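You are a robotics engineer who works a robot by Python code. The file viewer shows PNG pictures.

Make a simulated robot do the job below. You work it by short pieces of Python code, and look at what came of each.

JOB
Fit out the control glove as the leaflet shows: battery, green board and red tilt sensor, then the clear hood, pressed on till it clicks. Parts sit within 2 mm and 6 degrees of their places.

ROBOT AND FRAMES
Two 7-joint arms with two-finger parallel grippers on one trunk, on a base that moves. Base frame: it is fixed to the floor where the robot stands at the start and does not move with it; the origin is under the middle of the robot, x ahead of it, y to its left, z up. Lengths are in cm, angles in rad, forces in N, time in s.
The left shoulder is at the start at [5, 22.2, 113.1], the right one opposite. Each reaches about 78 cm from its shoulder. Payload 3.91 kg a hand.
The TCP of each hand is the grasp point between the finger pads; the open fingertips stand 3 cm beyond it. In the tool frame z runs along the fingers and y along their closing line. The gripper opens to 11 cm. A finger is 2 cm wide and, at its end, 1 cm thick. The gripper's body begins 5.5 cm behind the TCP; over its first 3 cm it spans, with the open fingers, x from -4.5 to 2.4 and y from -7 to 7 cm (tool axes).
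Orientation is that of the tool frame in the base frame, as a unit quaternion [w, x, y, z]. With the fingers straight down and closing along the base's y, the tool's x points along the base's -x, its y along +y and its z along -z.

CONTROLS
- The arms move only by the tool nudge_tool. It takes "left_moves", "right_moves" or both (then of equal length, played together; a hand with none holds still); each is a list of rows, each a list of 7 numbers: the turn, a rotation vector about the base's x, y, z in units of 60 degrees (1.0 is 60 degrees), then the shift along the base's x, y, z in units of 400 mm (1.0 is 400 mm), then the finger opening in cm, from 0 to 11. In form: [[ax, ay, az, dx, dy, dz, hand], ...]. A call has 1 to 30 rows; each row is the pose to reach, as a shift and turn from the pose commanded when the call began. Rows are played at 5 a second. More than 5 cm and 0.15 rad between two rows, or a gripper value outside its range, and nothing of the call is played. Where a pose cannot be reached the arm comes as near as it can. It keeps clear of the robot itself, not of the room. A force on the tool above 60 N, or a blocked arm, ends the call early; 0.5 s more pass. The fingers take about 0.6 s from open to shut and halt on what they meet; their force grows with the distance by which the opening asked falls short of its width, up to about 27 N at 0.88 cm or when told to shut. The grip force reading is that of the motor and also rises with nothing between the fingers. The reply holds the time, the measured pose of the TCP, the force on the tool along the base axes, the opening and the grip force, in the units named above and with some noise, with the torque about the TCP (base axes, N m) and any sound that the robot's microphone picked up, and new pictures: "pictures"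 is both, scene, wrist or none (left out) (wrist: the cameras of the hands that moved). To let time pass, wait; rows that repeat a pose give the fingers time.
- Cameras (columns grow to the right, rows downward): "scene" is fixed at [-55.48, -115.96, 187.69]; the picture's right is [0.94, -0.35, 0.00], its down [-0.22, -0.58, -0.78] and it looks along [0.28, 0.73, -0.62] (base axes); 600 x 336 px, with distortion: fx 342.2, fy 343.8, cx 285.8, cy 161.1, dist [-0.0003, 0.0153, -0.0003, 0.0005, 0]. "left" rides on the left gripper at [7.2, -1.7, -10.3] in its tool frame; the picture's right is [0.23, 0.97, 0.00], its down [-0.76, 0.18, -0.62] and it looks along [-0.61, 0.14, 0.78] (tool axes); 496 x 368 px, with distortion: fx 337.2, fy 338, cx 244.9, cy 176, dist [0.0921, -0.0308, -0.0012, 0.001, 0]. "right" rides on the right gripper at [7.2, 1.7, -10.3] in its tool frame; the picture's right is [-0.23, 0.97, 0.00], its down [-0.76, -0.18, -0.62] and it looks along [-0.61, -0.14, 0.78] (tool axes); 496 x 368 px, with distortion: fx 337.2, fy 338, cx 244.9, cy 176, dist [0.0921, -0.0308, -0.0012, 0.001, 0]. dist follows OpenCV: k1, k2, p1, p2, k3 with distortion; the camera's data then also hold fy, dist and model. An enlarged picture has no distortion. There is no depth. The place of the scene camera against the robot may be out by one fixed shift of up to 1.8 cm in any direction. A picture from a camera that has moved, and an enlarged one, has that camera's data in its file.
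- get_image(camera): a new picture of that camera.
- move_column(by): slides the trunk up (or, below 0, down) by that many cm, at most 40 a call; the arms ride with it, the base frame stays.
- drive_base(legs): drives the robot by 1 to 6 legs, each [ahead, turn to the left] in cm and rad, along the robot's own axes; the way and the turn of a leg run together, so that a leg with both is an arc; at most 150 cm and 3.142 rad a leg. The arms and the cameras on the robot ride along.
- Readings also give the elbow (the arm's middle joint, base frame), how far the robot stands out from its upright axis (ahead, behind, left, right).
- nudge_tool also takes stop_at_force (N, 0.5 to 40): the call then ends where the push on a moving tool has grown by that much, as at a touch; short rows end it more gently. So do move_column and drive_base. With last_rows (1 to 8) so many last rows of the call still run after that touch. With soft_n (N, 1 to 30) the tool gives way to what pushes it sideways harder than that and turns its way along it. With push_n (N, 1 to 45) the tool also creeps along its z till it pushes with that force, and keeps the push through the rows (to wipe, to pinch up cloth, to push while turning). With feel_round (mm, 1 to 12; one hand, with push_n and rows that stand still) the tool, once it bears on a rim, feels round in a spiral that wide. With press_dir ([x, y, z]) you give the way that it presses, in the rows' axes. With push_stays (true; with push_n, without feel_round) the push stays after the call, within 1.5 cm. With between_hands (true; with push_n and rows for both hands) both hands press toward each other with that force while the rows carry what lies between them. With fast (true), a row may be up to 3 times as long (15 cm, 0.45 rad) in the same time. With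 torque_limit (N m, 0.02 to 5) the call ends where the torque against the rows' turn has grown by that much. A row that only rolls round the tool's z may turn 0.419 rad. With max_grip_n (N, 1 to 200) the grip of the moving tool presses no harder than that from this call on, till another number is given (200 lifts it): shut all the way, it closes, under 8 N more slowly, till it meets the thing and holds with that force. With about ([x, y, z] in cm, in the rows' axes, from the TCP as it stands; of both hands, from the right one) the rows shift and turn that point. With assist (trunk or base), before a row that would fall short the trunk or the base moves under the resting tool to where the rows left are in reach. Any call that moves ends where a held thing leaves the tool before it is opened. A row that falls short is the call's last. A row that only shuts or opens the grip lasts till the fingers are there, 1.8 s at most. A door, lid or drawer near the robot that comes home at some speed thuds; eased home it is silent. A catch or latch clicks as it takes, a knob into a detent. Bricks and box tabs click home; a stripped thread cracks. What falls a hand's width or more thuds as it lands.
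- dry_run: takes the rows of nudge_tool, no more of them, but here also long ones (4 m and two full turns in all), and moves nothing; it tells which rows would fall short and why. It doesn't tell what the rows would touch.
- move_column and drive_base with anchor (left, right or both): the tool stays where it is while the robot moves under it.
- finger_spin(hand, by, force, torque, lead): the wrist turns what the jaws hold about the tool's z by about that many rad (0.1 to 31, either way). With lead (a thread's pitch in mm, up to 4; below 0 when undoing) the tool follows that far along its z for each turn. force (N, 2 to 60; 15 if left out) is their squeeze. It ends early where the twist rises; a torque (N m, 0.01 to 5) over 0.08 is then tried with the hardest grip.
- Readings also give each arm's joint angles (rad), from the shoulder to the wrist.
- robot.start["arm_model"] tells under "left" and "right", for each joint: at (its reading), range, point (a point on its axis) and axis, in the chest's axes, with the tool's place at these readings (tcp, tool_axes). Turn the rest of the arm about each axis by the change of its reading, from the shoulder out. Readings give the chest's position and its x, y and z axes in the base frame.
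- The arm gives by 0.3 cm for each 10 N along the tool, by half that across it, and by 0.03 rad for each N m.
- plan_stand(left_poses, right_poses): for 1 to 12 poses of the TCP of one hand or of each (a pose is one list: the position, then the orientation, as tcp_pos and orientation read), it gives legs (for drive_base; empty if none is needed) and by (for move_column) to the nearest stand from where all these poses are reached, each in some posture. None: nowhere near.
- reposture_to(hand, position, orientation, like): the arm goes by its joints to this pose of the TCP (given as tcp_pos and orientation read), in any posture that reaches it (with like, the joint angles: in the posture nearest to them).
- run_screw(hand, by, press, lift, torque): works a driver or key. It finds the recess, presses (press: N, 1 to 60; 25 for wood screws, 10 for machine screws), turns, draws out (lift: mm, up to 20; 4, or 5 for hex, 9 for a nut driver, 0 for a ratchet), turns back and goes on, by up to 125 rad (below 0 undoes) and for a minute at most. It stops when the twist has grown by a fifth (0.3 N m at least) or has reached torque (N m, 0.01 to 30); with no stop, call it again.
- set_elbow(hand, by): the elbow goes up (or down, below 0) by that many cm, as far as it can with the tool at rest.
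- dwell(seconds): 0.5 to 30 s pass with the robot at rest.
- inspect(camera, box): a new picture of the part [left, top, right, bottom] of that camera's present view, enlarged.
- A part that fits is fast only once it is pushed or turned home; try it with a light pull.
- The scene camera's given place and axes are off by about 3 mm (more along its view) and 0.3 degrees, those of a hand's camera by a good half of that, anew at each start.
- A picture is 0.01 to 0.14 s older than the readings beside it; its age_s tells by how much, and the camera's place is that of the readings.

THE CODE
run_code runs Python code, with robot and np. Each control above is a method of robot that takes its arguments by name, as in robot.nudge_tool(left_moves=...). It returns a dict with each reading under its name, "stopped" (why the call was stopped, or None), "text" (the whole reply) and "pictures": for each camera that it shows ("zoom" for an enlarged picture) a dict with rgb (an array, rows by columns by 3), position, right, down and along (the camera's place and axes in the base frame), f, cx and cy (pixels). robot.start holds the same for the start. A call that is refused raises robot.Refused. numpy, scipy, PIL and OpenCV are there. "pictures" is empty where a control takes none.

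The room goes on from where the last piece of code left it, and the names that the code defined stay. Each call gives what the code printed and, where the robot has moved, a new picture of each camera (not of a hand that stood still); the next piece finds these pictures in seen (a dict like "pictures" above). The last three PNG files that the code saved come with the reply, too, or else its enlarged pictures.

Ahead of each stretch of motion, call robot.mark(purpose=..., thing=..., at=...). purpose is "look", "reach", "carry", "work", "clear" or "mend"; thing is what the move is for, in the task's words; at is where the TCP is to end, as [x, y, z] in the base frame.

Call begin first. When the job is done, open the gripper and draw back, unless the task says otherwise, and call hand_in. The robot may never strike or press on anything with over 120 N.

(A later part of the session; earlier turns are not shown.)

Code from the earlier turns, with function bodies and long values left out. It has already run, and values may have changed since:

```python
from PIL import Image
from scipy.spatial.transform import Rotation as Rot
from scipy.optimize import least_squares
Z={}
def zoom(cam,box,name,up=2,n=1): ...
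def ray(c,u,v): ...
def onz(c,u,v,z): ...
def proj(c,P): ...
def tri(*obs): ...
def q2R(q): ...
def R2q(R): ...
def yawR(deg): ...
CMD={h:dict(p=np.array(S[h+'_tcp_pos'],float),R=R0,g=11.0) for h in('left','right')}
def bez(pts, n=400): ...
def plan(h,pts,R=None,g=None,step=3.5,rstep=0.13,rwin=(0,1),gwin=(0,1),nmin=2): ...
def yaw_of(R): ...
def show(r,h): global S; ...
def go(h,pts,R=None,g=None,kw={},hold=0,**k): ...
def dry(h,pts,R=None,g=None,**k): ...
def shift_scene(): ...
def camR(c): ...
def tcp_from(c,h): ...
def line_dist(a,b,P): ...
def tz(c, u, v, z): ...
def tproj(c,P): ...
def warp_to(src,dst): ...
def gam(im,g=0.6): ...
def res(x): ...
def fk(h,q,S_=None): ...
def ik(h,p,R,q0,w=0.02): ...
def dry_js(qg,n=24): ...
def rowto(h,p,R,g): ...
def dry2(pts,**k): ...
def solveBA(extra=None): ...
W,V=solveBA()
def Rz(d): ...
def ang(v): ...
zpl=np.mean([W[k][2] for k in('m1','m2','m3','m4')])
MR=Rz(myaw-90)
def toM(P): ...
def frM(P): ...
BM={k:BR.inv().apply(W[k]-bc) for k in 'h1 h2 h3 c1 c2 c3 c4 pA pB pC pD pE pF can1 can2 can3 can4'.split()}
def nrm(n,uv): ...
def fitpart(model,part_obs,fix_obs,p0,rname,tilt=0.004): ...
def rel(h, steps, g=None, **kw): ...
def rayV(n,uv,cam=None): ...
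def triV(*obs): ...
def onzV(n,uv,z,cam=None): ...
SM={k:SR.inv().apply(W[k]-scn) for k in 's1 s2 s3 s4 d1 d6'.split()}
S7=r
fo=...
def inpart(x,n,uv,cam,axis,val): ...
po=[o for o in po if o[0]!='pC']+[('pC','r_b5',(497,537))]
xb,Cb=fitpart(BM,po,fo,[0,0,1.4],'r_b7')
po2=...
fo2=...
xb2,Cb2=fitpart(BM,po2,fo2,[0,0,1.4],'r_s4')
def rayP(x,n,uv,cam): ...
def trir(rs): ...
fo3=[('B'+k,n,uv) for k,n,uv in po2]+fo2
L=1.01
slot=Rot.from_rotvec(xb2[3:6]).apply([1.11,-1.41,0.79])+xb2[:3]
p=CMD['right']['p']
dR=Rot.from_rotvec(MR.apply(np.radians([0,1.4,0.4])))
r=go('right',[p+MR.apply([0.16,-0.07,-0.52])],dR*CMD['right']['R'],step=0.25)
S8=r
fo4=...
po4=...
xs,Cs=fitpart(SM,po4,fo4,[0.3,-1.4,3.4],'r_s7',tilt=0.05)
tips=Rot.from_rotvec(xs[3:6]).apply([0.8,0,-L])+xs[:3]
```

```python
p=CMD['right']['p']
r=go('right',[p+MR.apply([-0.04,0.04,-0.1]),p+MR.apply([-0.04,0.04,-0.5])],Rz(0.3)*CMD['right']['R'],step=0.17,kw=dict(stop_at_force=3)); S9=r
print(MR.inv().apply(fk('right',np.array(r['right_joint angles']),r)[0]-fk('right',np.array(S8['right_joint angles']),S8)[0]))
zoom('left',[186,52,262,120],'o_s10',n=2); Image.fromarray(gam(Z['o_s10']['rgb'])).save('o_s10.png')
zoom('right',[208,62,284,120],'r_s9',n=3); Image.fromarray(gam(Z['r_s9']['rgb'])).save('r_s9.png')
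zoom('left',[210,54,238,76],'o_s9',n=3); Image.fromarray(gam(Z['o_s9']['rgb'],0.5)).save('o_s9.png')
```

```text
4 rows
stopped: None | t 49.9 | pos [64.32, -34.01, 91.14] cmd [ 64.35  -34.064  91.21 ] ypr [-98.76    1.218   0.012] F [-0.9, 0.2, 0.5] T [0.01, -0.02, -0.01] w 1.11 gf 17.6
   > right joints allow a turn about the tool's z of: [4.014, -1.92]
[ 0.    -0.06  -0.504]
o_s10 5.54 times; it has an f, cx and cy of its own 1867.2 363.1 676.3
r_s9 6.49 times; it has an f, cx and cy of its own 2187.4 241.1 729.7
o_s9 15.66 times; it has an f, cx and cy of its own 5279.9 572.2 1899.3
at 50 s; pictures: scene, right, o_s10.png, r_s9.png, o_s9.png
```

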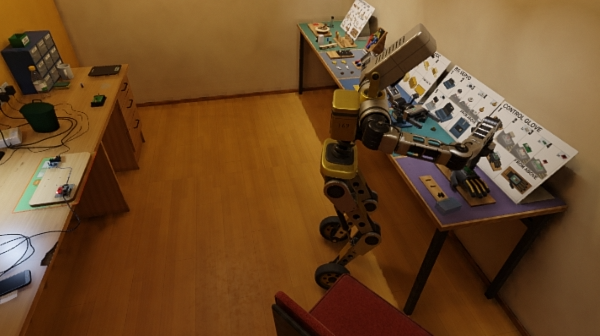

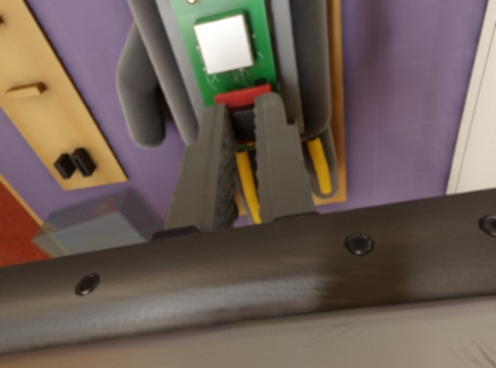

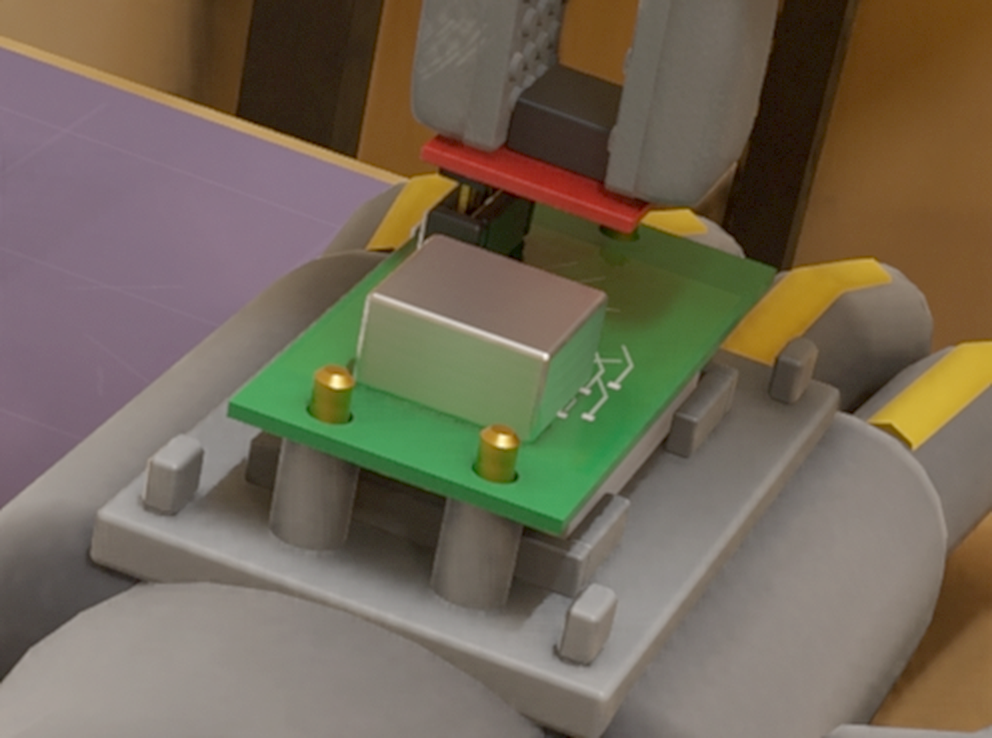

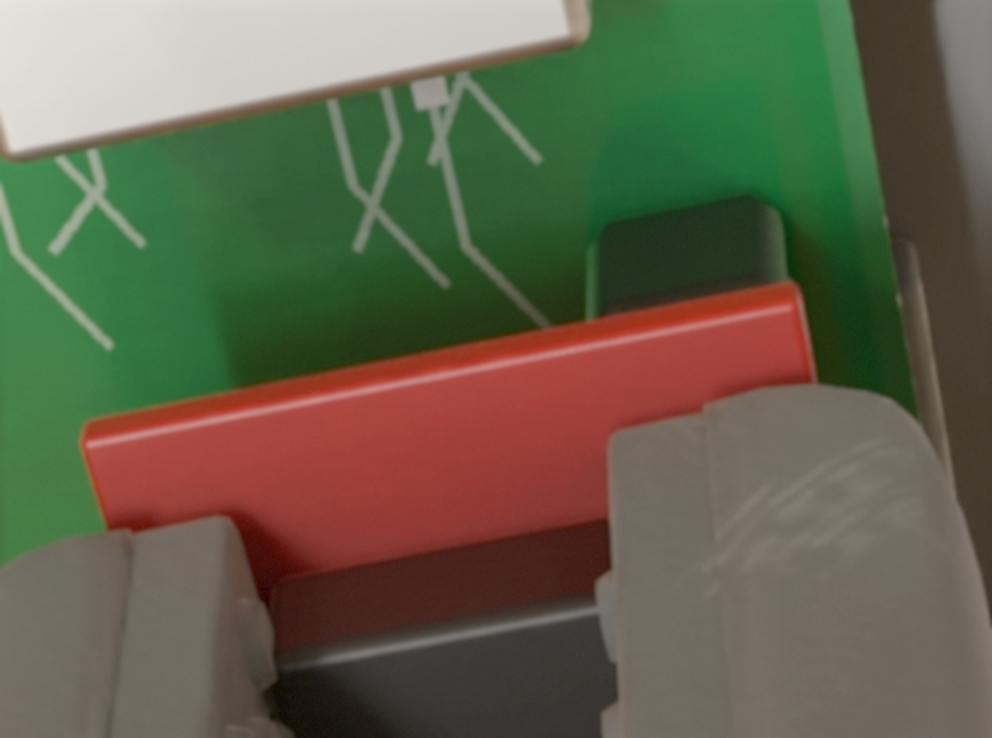

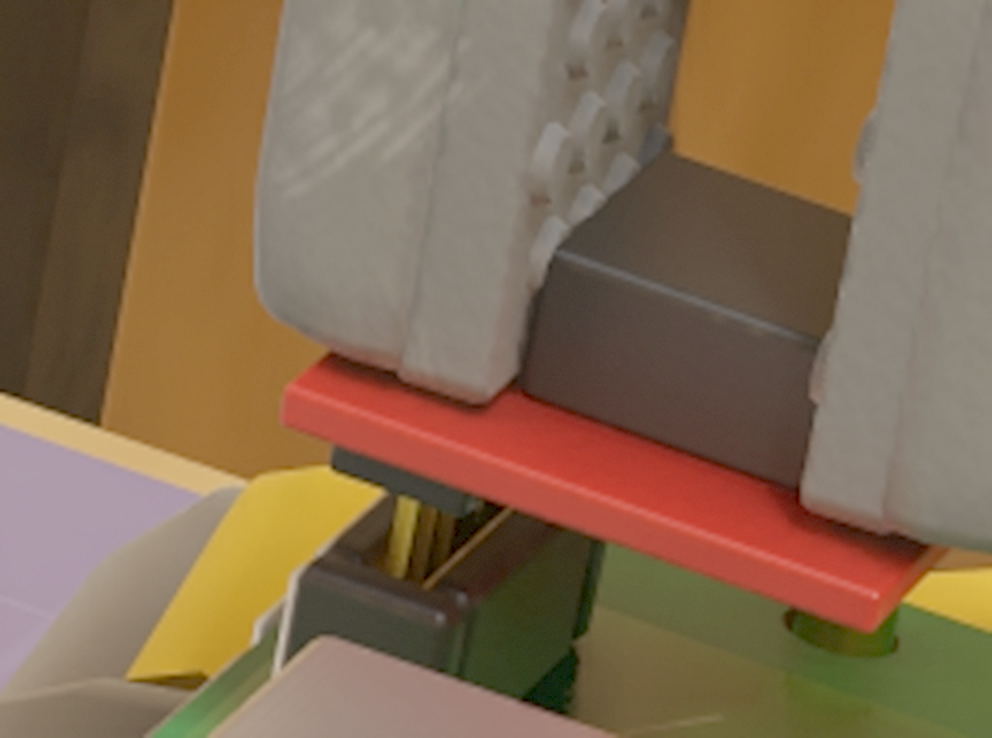

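```python
robot.mark(purpose='work',thing='red tilt sensor',at=[64.35,-34.05,90.8])
r=rel('right',[[-0.01,0.02,-0.15],[-0.01,0.03,-0.3],[-0.01,0.03,-0.42],[-0.01,0.03,-0.55]],stop_at_force=8); S10=r
print(MR.inv().apply(fk('right',np.array(r['right_joint angles']),r)[0]-fk('right',np.array(S9['right_joint angles']),S9)[0]))
zoom('left',[186,52,262,120],'o_s11',n=2); Image.fromarray(gam(Z['o_s11']['rgb'])).save('o_s11.png')
zoom('right',[208,62,284,120],'r_s12',n=3); Image.fromarray(gam(Z['r_s12']['rgb'])).save('r_s12.png')
zoom('left',[210,54,238,76],'o_s12',n=3); Image.fromarray(gam(Z['o_s12']['rgb'],0.5)).save('o_s12.png')
```

```text
stopped: None | t 51.0 | pos [64.35, -33.99, 90.8] cmd [ 64.345 -34.033  90.66 ] ypr [-98.76    1.218   0.012] F [-1.0, 0.4, 3.2] T [0.01, 0.04, 0.02] w 1.11 gf 17.2
   > right joints allow a turn about the tool's z of: [4.014, -1.92]
   > heard: snap
fk [ 64.404 -33.983  90.887]
[-0.016  0.092 -0.283]
o_s11 5.54 times; it has an f, cx and cy of its own 1867.2 363.1 676.3
r_s12 6.49 times; it has an f, cx and cy of its own 2187.4 241.1 729.7
o_s12 15.66 times; it has an f, cx and cy of its own 5279.9 572.2 1899.3
at 51 s; pictures: scene, right, left, o_s11.png, r_s12.png, o_s12.png
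```

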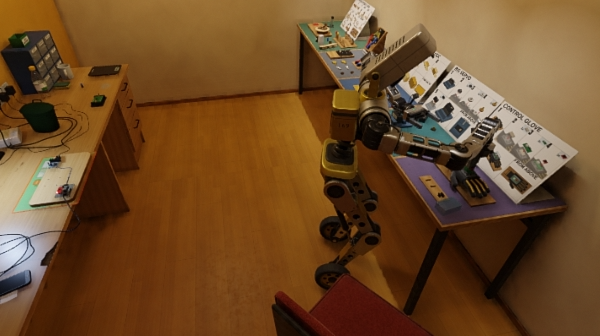

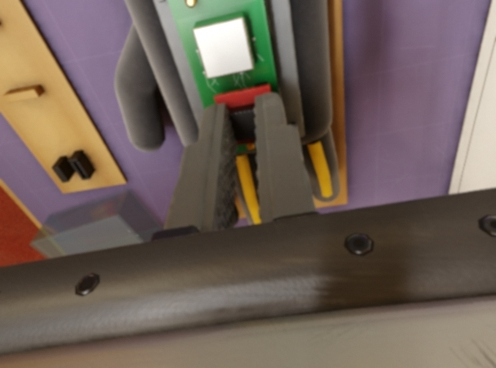

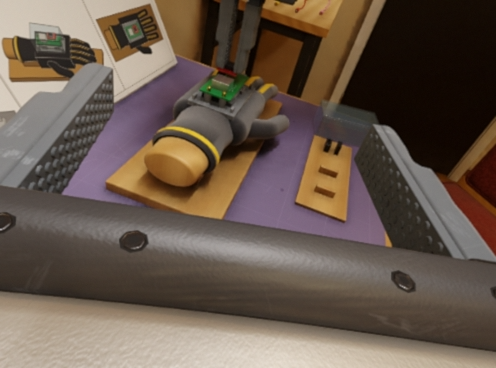

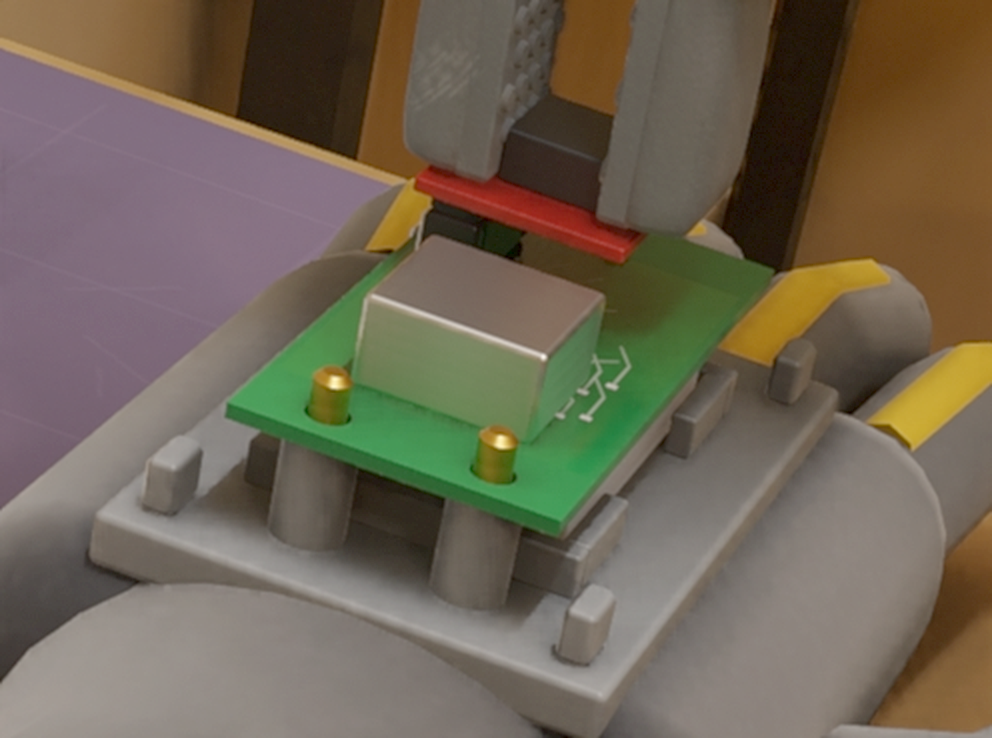

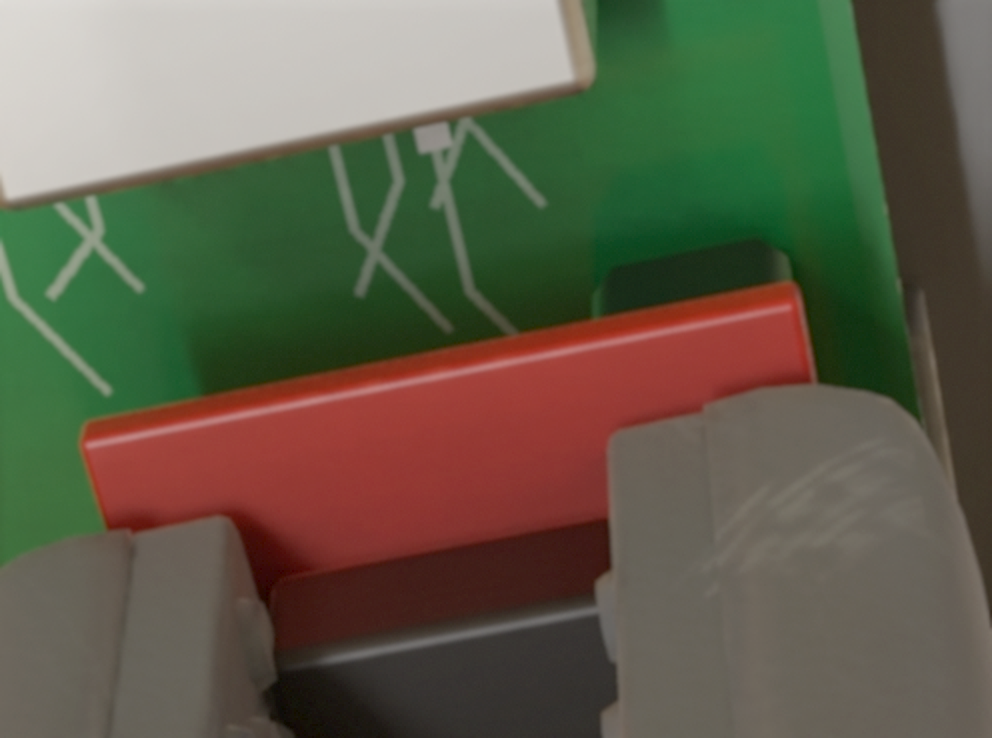

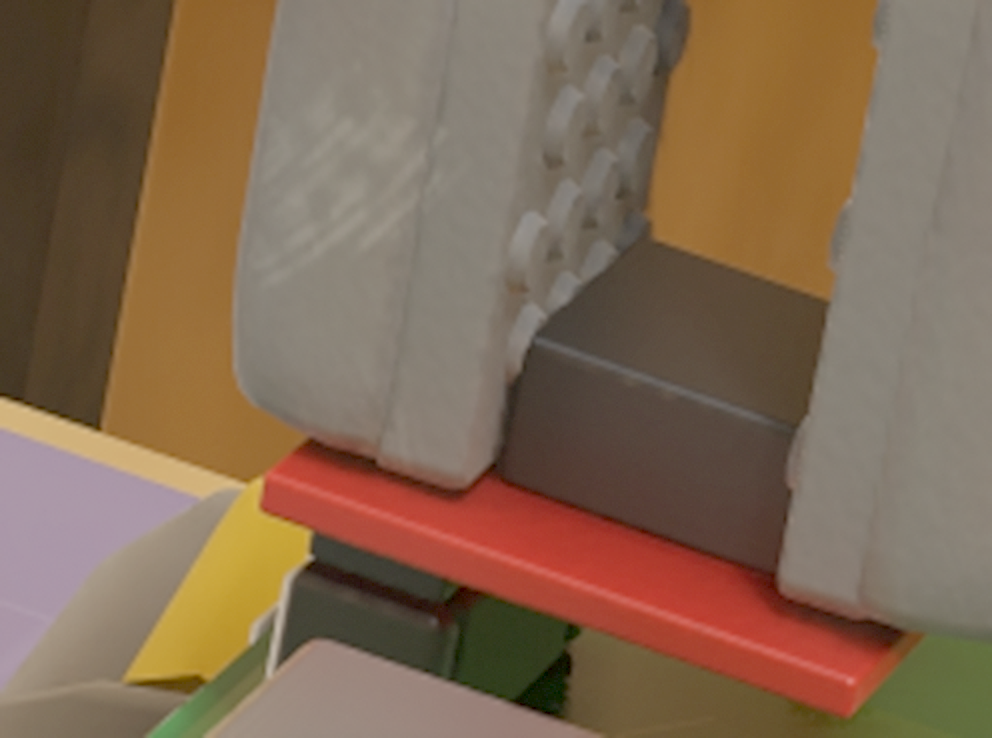

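```python
r=rel('right',[[0,0,0.15],[0,0,0.28],[0,0,0.38]]); S11=r
print(MR.inv().apply(fk('right',np.array(r['right_joint angles']),r)[0]-fk('right',np.array(S10['right_joint angles']),S10)[0]))
zoom('left',[186,52,262,120],'o_s13',n=2); Image.fromarray(gam(Z['o_s13']['rgb'])).save('o_s13.png')
zoom('left',[210,54,238,76],'o_s14',n=3); Image.fromarray(gam(Z['o_s14']['rgb'],0.5)).save('o_s14.png')
```

```text
stopped: None | t 52.1 | pos [64.34, -34.07, 91.01] cmd [ 64.345 -34.033  91.04 ] ypr [-98.76    1.218   0.012] F [-0.2, -0.5, -1.5] T [-0.03, 0.02, -0.03] w 1.11 gf 17.0
   > right joints allow a turn about the tool's z of: [4.014, -1.92]
fk [ 64.385 -33.988  90.965]
[-0.018 -0.008  0.077]
o_s13 5.54 times; it has an f, cx and cy of its own 1867.2 363.1 676.3
o_s14 15.66 times; it has an f, cx and cy of its own 5279.9 572.2 1899.3
at 52 s; pictures: scene, left, o_s13.png, o_s14.png
```

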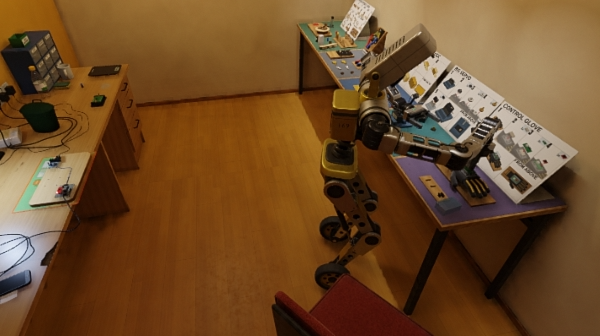

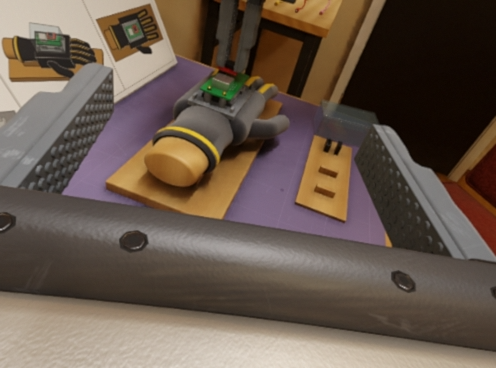

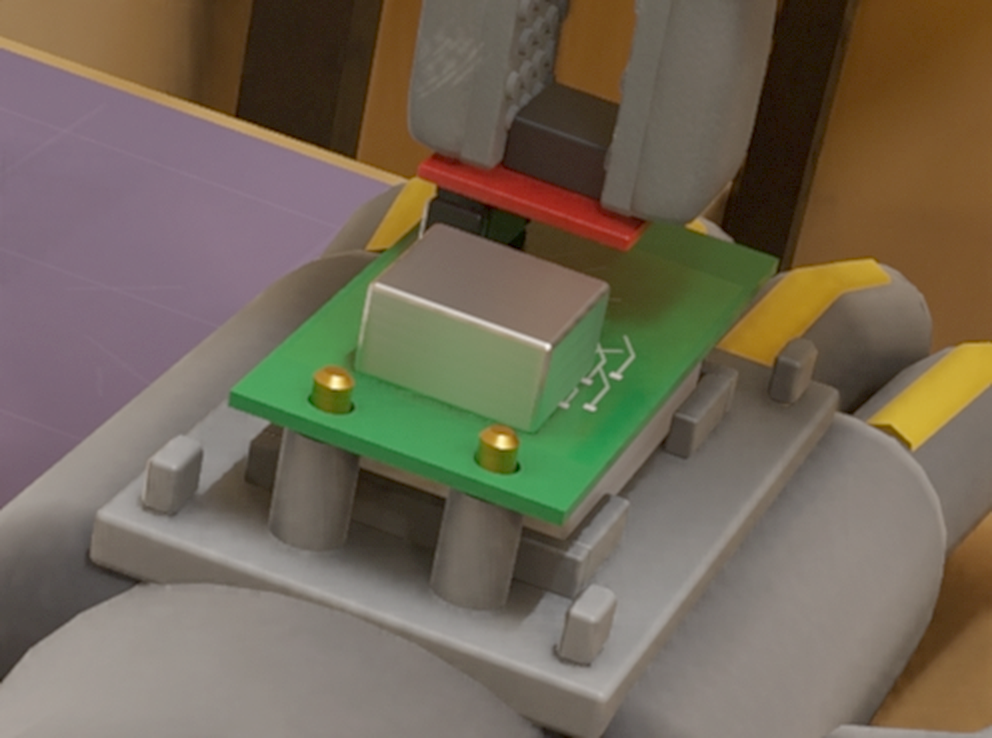

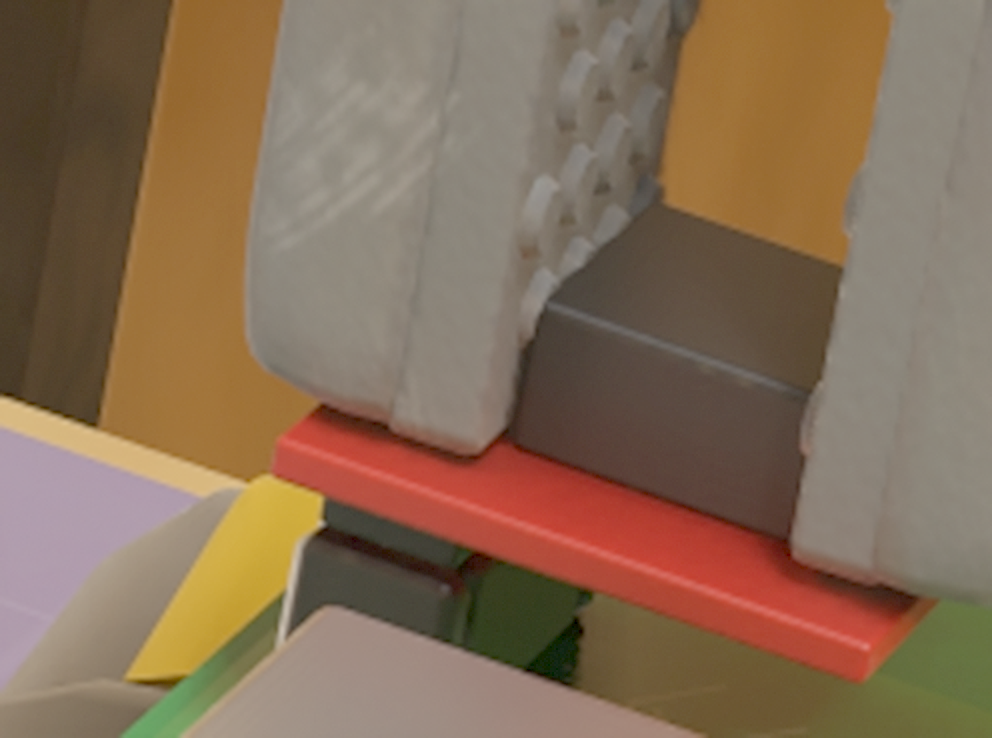

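```python
r=rel('right',[[0,0,-0.15],[0,0,-0.3]])
robot.mark(purpose='clear',thing='red tilt sensor',at=[64.35,-34.05,92.2])
r=rel('right',[[0,0,0]],g=2.2)
zoom('left',[186,52,262,120],'o_s15',n=2); Image.fromarray(gam(Z['o_s15']['rgb'])).save('o_s15.png')
robot.mark(purpose='reach',thing='green board',at=[64.6,-31.2,90.9])
p=CMD['right']['p']
r=go('right',[p+MR.apply([0,0,1.5]),p+MR.apply([-0.2,2.85,1.5]),p+MR.apply([-0.2,2.85,0.3])],yawR(-99.3),0.0,step=0.9,gwin=(0.6,1.0)); S12=r
print(fk('right',np.array(r['right_joint angles']),r)[0])
zoom('left',[186,52,262,120],'o_s16',n=2); Image.fromarray(gam(Z['o_s16']['rgb'])).save('o_s16.png')
```

```text
stopped: None | t 52.7 | pos [64.24, -34.13, 90.86] cmd [ 64.345 -34.033  90.74 ] ypr [-98.759   1.305  -0.063] F [-0.1, -1.2, 2.0] T [-0.02, 0.02, 0.03] w 1.11 gf 17.6
   > right joints allow a turn about the tool's z of: [4.014, -1.92]
fk [ 64.383 -34.029  90.821]
stopped: None | t 53.3 | pos [64.36, -33.98, 90.81] cmd [ 64.345 -34.033  90.74 ] ypr [-98.76    1.218   0.012] F [0.2, -0.3, 1.2] T [0.01, -0.03, 0.05] w 2.22 gf 0.2
   > right joints allow a turn about the tool's z of: [4.014, -1.92]
fk [ 64.453 -33.999  90.801]
o_s15 5.54 times; it has an f, cx and cy of its own 1867.2 363.1 676.3
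7 rows
stopped: None | t 55.0 | pos [64.62, -31.24, 91.08] cmd [ 64.617 -31.189  91.04 ] ypr [-99.245   0.249  -0.061] F [-0.2, 0.2, -0.4] T [-0.02, 0.01, 0.03] w 0.07 gf 0.1
   > right joints allow a turn about the tool's z of: [3.84, -2.094]
[ 64.717 -31.258  91.065]
o_s16 5.54 times; it has an f, cx and cy of its own 1867.2 363.1 676.3
at 55 s; pictures: scene, right, o_s15.png, o_s16.png
```

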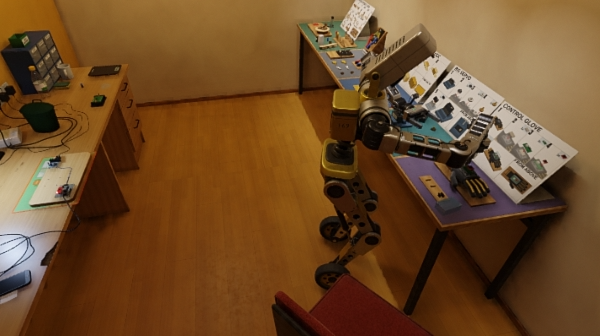

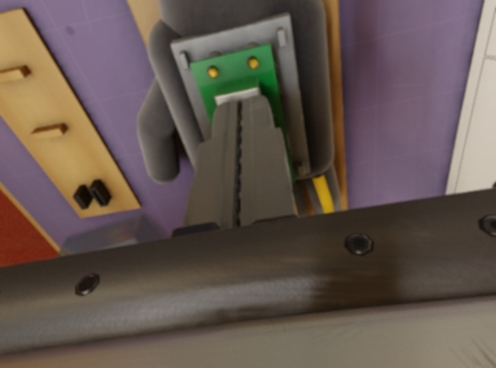

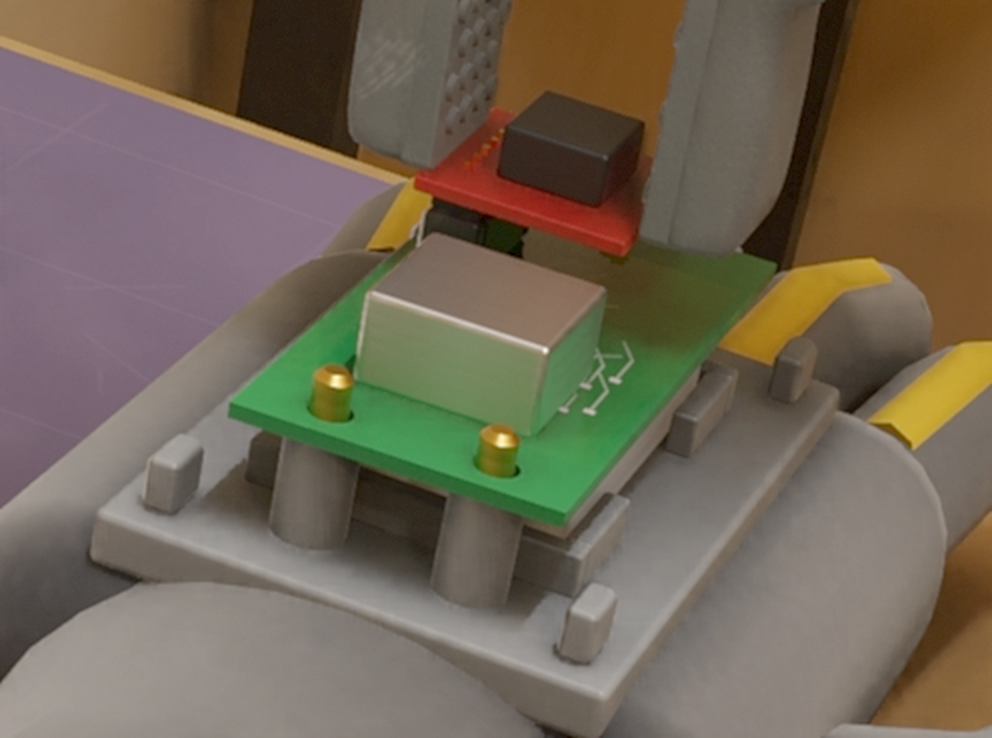

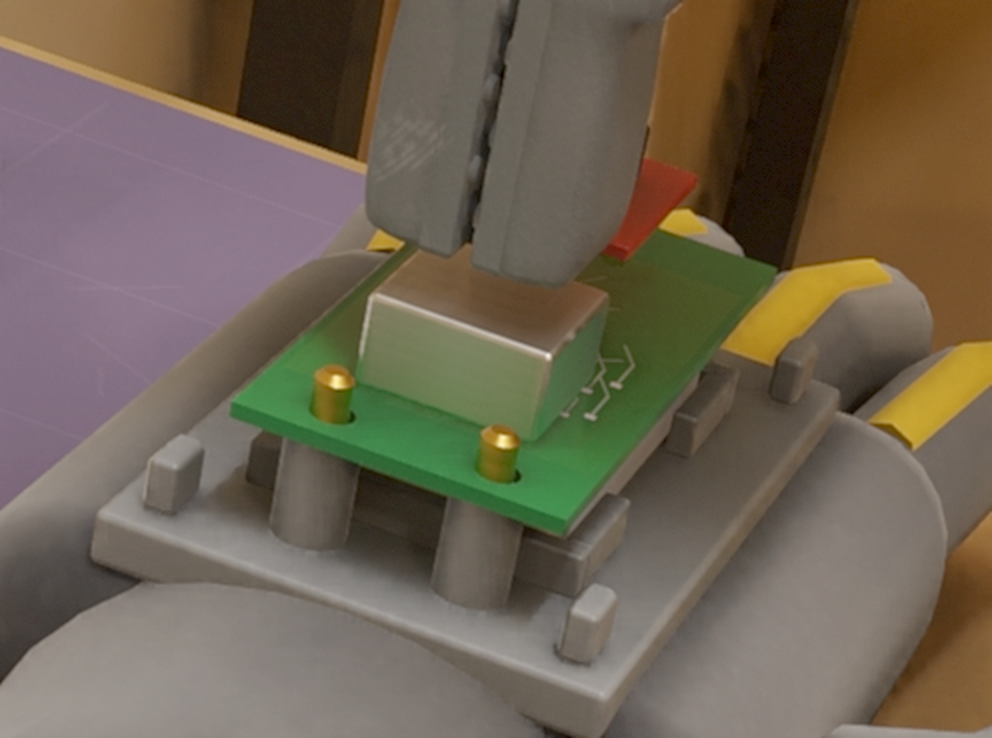

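```python
robot.mark(purpose='work',thing='green board',at=[64.6,-31.2,90.5])
r=rel('right',[[-0.05,0,-0.4],[-0.08,0,-0.7],[-0.08,0,-0.95],[-0.08,0,-1.2]],stop_at_force=22)
zoom('left',[186,52,262,120],'o_s17',n=2); Image.fromarray(gam(Z['o_s17']['rgb'])).save('o_s17.png')
HP={}
for k,o in dict(H1=[('s_hood',(535,453)),('r_hood',(206,206)),('o_hood',(861,261))],H2=[('s_hood',(966,299)),('r_hood',(415,689)),('o_hood',(216,88))],H3=[('s_hood',(722,81)),('r_hood',(722,617)),('o_hood',(246,305))],H4=[('s_hood',(299,222)),('r_hood',(545,117))]).items():
    P,e=triV(*o); HP[k]=P; print(k,P,e)
H=np.array(list(HP.values())); print([np.linalg.norm(H[i]-H[i-1]) for i in range(4)],H.mean(0),ang(H[1]-H[0]+H[2]-H[3]))
for uv in [(607,662),(578,650),(633,631),(150,498),(121,485),(183,468)]: print('lug base',toM(onzV('o_mount',uv,zpl)))
```

```text
stopped: None | t 56.1 | pos [64.55, -31.21, 90.55] cmd [ 64.538 -31.175  89.84 ] ypr [-99.332  -0.162  -0.013] F [0.5, -0.6, 13.0] T [-0.05, 0.06, 0.02] w 0.07 gf 0.0
   > right joints allow a turn about the tool's z of: [4.014, -2.094]
fk [ 64.595 -31.159  90.482]
o_s17 5.54 times; it has an f, cx and cy of its own 1867.2 363.1 676.3
H1 [ 40.869 -47.49   81.846] [0.067 0.072 0.061]
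H2 [ 49.855 -47.335  81.883] [0.007 0.015 0.014]
H3 [ 49.754 -41.727  81.71 ] [0.094 0.061 0.125]
H4 [ 40.786 -41.892  81.793] [0.019 0.019]
[np.float64(5.5995199121523305), np.float64(8.986720565914109), np.float64(5.6112112480568115), np.float64(8.970088354249766)] [ 45.316 -44.611  81.808] 1.0219531470699619
lug base [-2.408  4.072  0.   ]
lug base [-2.11   4.044  0.   ]
lug base [-2.421  3.336  0.   ]
lug base [2.183 4.081 0.   ]
lug base [2.499 4.035 0.   ]
lug base [2.181 3.308 0.   ]
at 56 s; pictures: scene, right, left, o_s17.png
```

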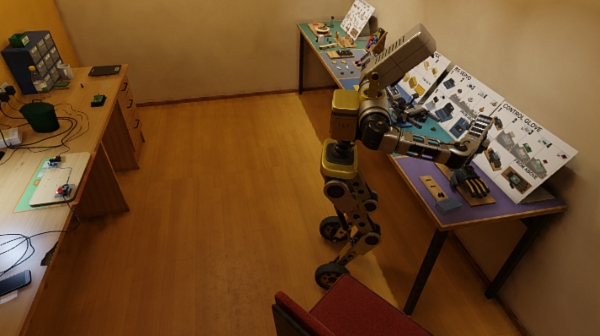

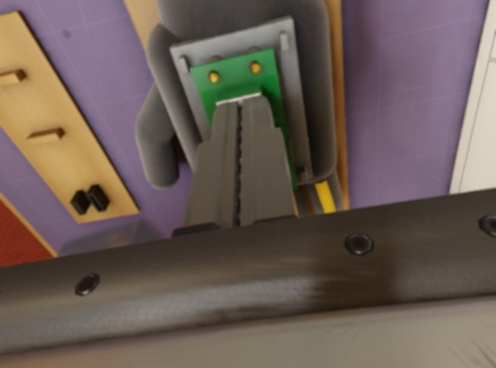

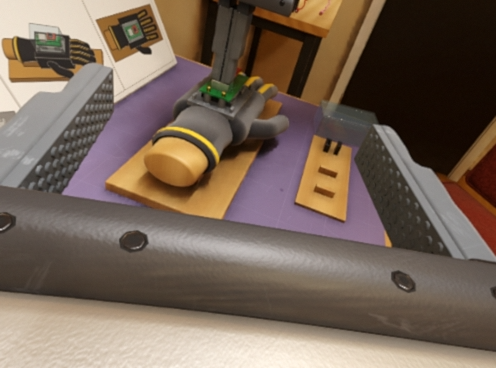

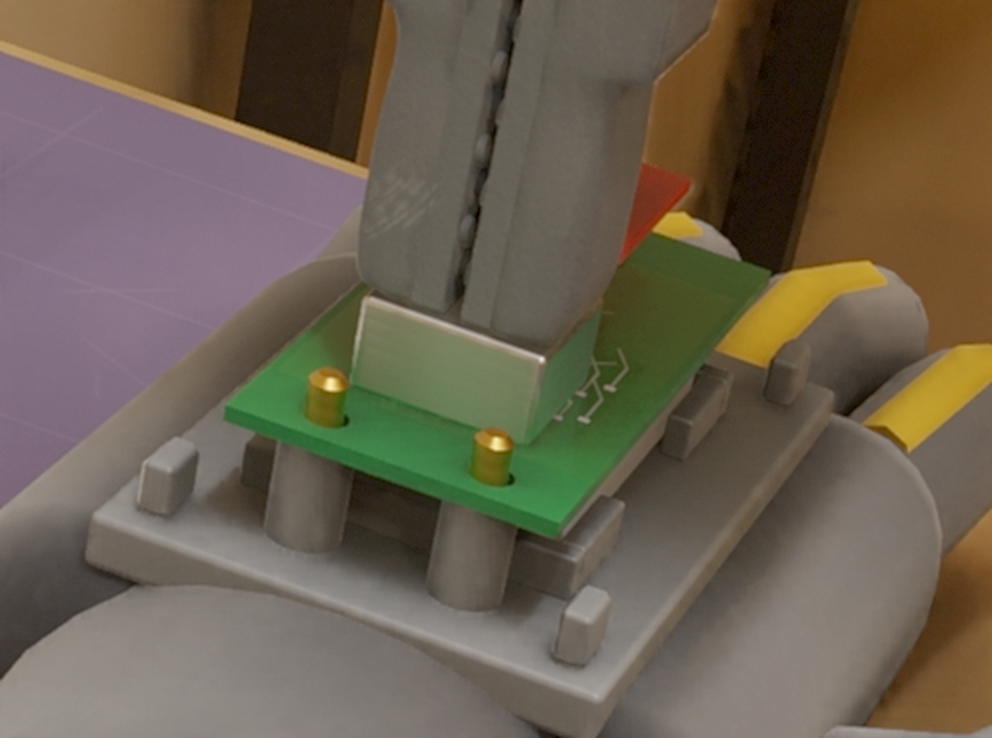

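```python
r=rel('right',[[0,0,-0.2],[0,0,-0.4]])
if 'heard' not in r['text'] and not r['stopped']:
    robot.mark(purpose='reach',thing='clear hood',at=[45.4,-44.6,82.9])
    p=CMD['right']['p']; pts=[p+[0,0,2.5],p+[0,0,5.5],[45.4,-44.55,94],[45.4,-44.55,86.2]]
    kw=dict(step=2.8,gwin=(0.12,0.7),rwin=(0.1,0.92),rstep=0.14)
    rows,end=plan('right',pts,yawR(-179),7.4,**kw); t=robot.dry_run(right_moves=rows)['text']; print(t)
    if 'every row' in t:
        r=go('right',pts,yawR(-179),7.4,**kw); S13=r
        print(fk('right',np.array(r['right_joint angles']),r)[0])
        zoom('left',[186,52,262,120],'o_s18',n=2); Image.fromarray(gam(Z['o_s18']['rgb'])).save('o_s18.png')
        zoom('right',[110,0,380,200],'r_h1',n=2); Image.fromarray(gam(Z['r_h1']['rgb'])).save('r_h1.png')
        zoom('left',[300,75,400,150],'o_h1',n=2); Image.fromarray(gam(Z['o_h1']['rgb'])).save('o_h1.png')
```

```text
stopped: None | t 56.6 | pos [64.54, -31.21, 90.55] cmd [ 64.538 -31.175  89.44 ] ypr [-99.332  -0.323  -0.026] F [-0.9, -2.0, 20.6] T [-0.04, 0.14, 0.03] w 0.07 gf 0.1
   > right joints allow a turn about the tool's z of: [4.189, -2.094]
fk [ 64.605 -31.229  90.489]
every row is in reach
17 rows
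stopped: None | t 60.4 | pos [45.32, -44.68, 86.15] cmd [ 45.4  -44.55  86.2 ] ypr [-178.854   -0.343    0.118] F [0.2, 0.3, 1.0] T [0.02, 0.02, 0.03] w 7.3 gf 0.0
   > right joints allow a turn about the tool's z of: [2.618, -3.491]
[ 45.267 -44.668  86.092]
o_s18 5.54 times; it has an f, cx and cy of its own 1867.2 363.1 676.3
r_h1 1.86 times; it has an f, cx and cy of its own 627.9 248.0 321.7
o_h1 4.96 times; it has an f, cx and cy of its own 1673.4 -264.8 494.5
at 60 s; pictures: scene, right, left, o_s18.png, r_h1.png, o_h1.png
```

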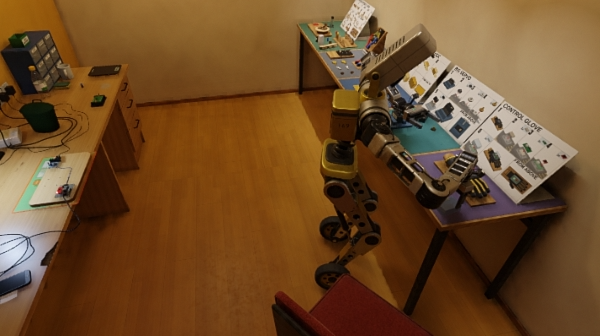

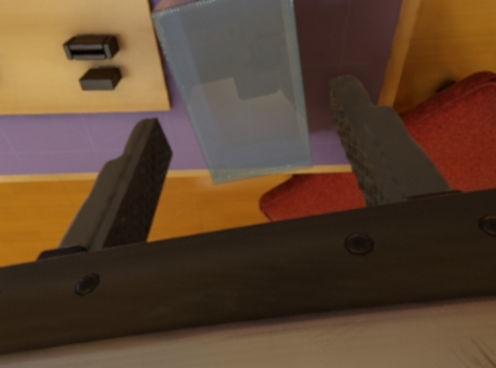

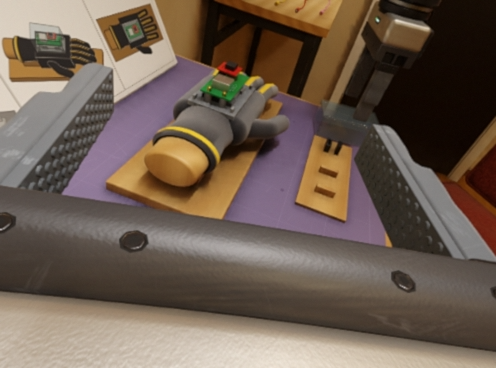

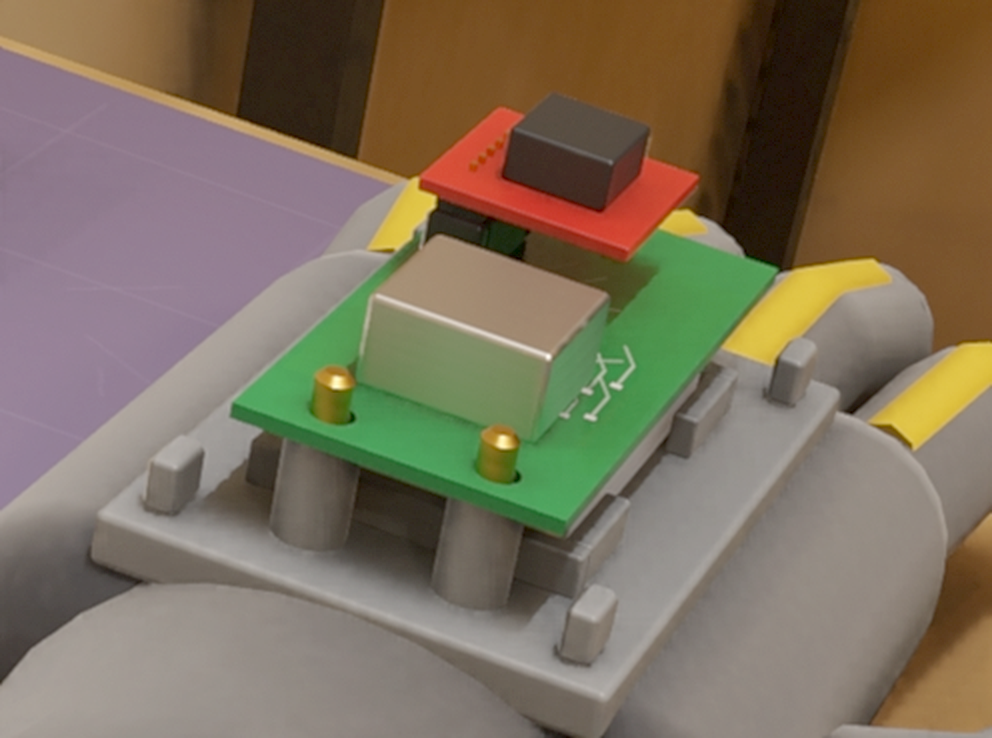

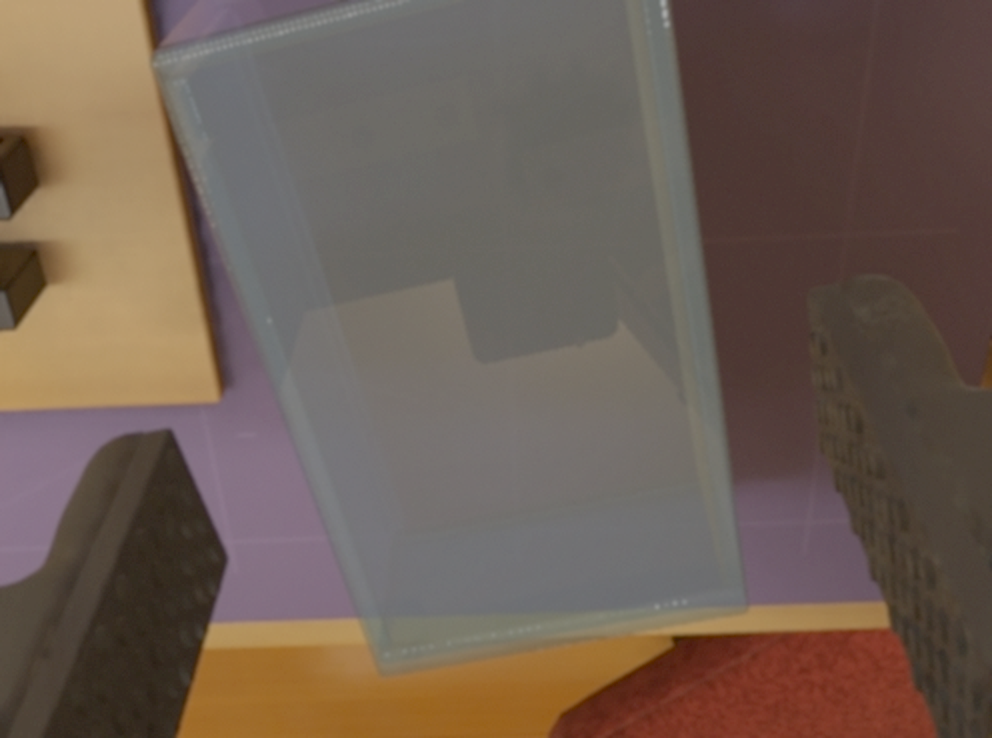

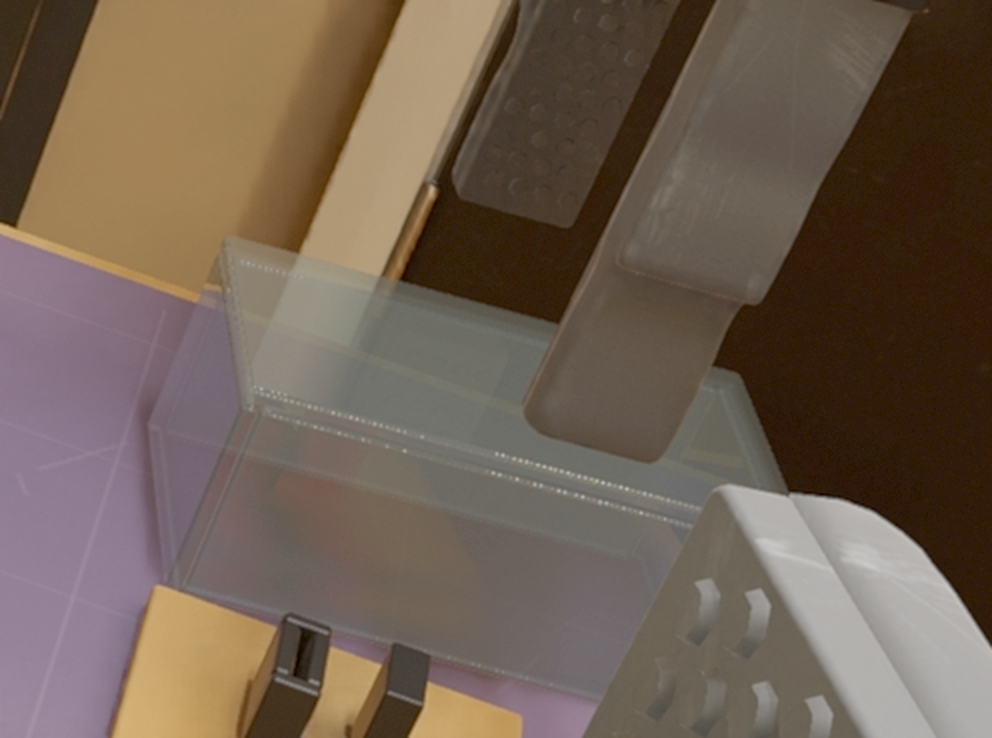

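```python
def fit1(model,obs,p0,cam,tilt=0.1):
    def f(x):
        e=[]
        for k,n,uv in obs:
            X=frM(Rot.from_rotvec(x[3:6]).apply(model[k])+x[:3]); d=cam[1].inv().apply(X-cam[0]); e+=list((d[:2]/d[2]-nrm(n,uv))*Z[n]['f']/2)
        return np.r_[e,x[3:5]/tilt,(x[1]-p0[1])/0.05]
    s=least_squares(f,np.r_[p0,0,0,0]); print(s.x[:3],np.degrees(s.x[3:]),np.abs(s.fun).max()); return s.x
fit1(SM,[('s1','o_s18',(700,174)),('s2','o_s18',(501,107)),('s3','o_s18',(631,249)),('s4','o_s18',(421,176)),('k1','o_s18',(651,125)),('k2','o_s18',(555,93))],[0.25,-1.35,2.6],V['O'])
fit1(BM,[('c1','o_s18',(779,266)),('c3','o_s18',(568,520)),('c4','o_s18',(233,403)),('pD','o_s18',(617,385)),('pE','o_s18',(591,417)),('can3','o_s18',(550,357))],[0,0.05,1.4],V['O'])
for z in (4.3,4.4,4.5):
    a,b,c=[tz('r_h1',*uv,z) for uv in[(151,59),(381,677),(749,612)]]; print(z,a,b,c,np.linalg.norm(a-b),np.linalg.norm(b-c),(a+c)/2,tz('r_h1',671,0,z))
print(tz('r_h1',171,429,3),tz('r_h1',229,559,3),tz('r_h1',808,289,3))
```

```text
[ 0.276 -1.355  2.635] [-0.099 -0.056  0.383] 1.4174341540803108
[-0.02   0.052  1.426] [-0.317  0.173  0.405] 0.43447965143345585
4.3 [ 4.595 -2.767  4.3  ] [-4.396 -2.819  4.3  ] [-4.421  2.76   4.3  ] 8.99078208872754 5.579847517105801 [ 0.087 -0.003  4.3  ] [3.892 2.809 4.3  ]
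4.4 [ 4.577 -2.798  4.4  ] [-4.475 -2.85   4.4  ] [-4.5    2.768  4.4  ] 9.052362787965398 5.618065650784608 [ 0.038 -0.015  4.4  ] [3.869 2.817 4.4  ]
4.5 [ 4.559 -2.828  4.5  ] [-4.555 -2.881  4.5  ] [-4.58   2.775  4.5  ] 9.113943487203258 5.656283784463414 [-0.01  -0.027  4.5  ] [3.846 2.824 4.5  ]
[ 0.923 -3.762  3.   ] [-1.012 -3.76   3.   ] [0.959 3.772 3.   ]
at 60 s; pictures: none, as the robot has not moved
```

```python
p=CMD['right']['p']
rows,end=plan('right',[p+[0.05,0,-3.15]],Rz(-0.3)*CMD['right']['R'],6.8,step=1.2)
rows+=[rows[-1][:6]+[0.0]]
r=robot.nudge_tool(right_moves=rows,max_grip_n=22); CMD['right']=end; CMD['right']['g']=0.0; show(r,'right'); S14=r
print(fk('right',np.array(r['right_joint angles']),r)[0])
zoom('right',[110,15,380,225],'r_h2',n=2); Image.fromarray(gam(Z['r_h2']['rgb'])).save('r_h2.png')
zoom('left',[300,75,400,150],'o_h2',n=2); Image.fromarray(gam(Z['o_h2']['rgb'])).save('o_h2.png')
```

```text
stopped: None | t 62.2 | pos [45.57, -44.48, 82.96] cmd [ 45.45 -44.55  83.05] ypr [-179.312   -0.113    0.23 ] F [-0.1, -0.6, 0.7] T [0.02, -0.03, -0.02] w 5.55 gf 20.3
   > right joints allow a turn about the tool's z of: [2.618, -3.491]
[ 45.488 -44.483  82.986]
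r_h2 1.79 times; it has an f, cx and cy of its own 603.1 248.1 281.4
o_h2 4.96 times; it has an f, cx and cy of its own 1673.4 -264.8 494.5
at 62 s; pictures: scene, right, r_h2.png, o_h2.png
```

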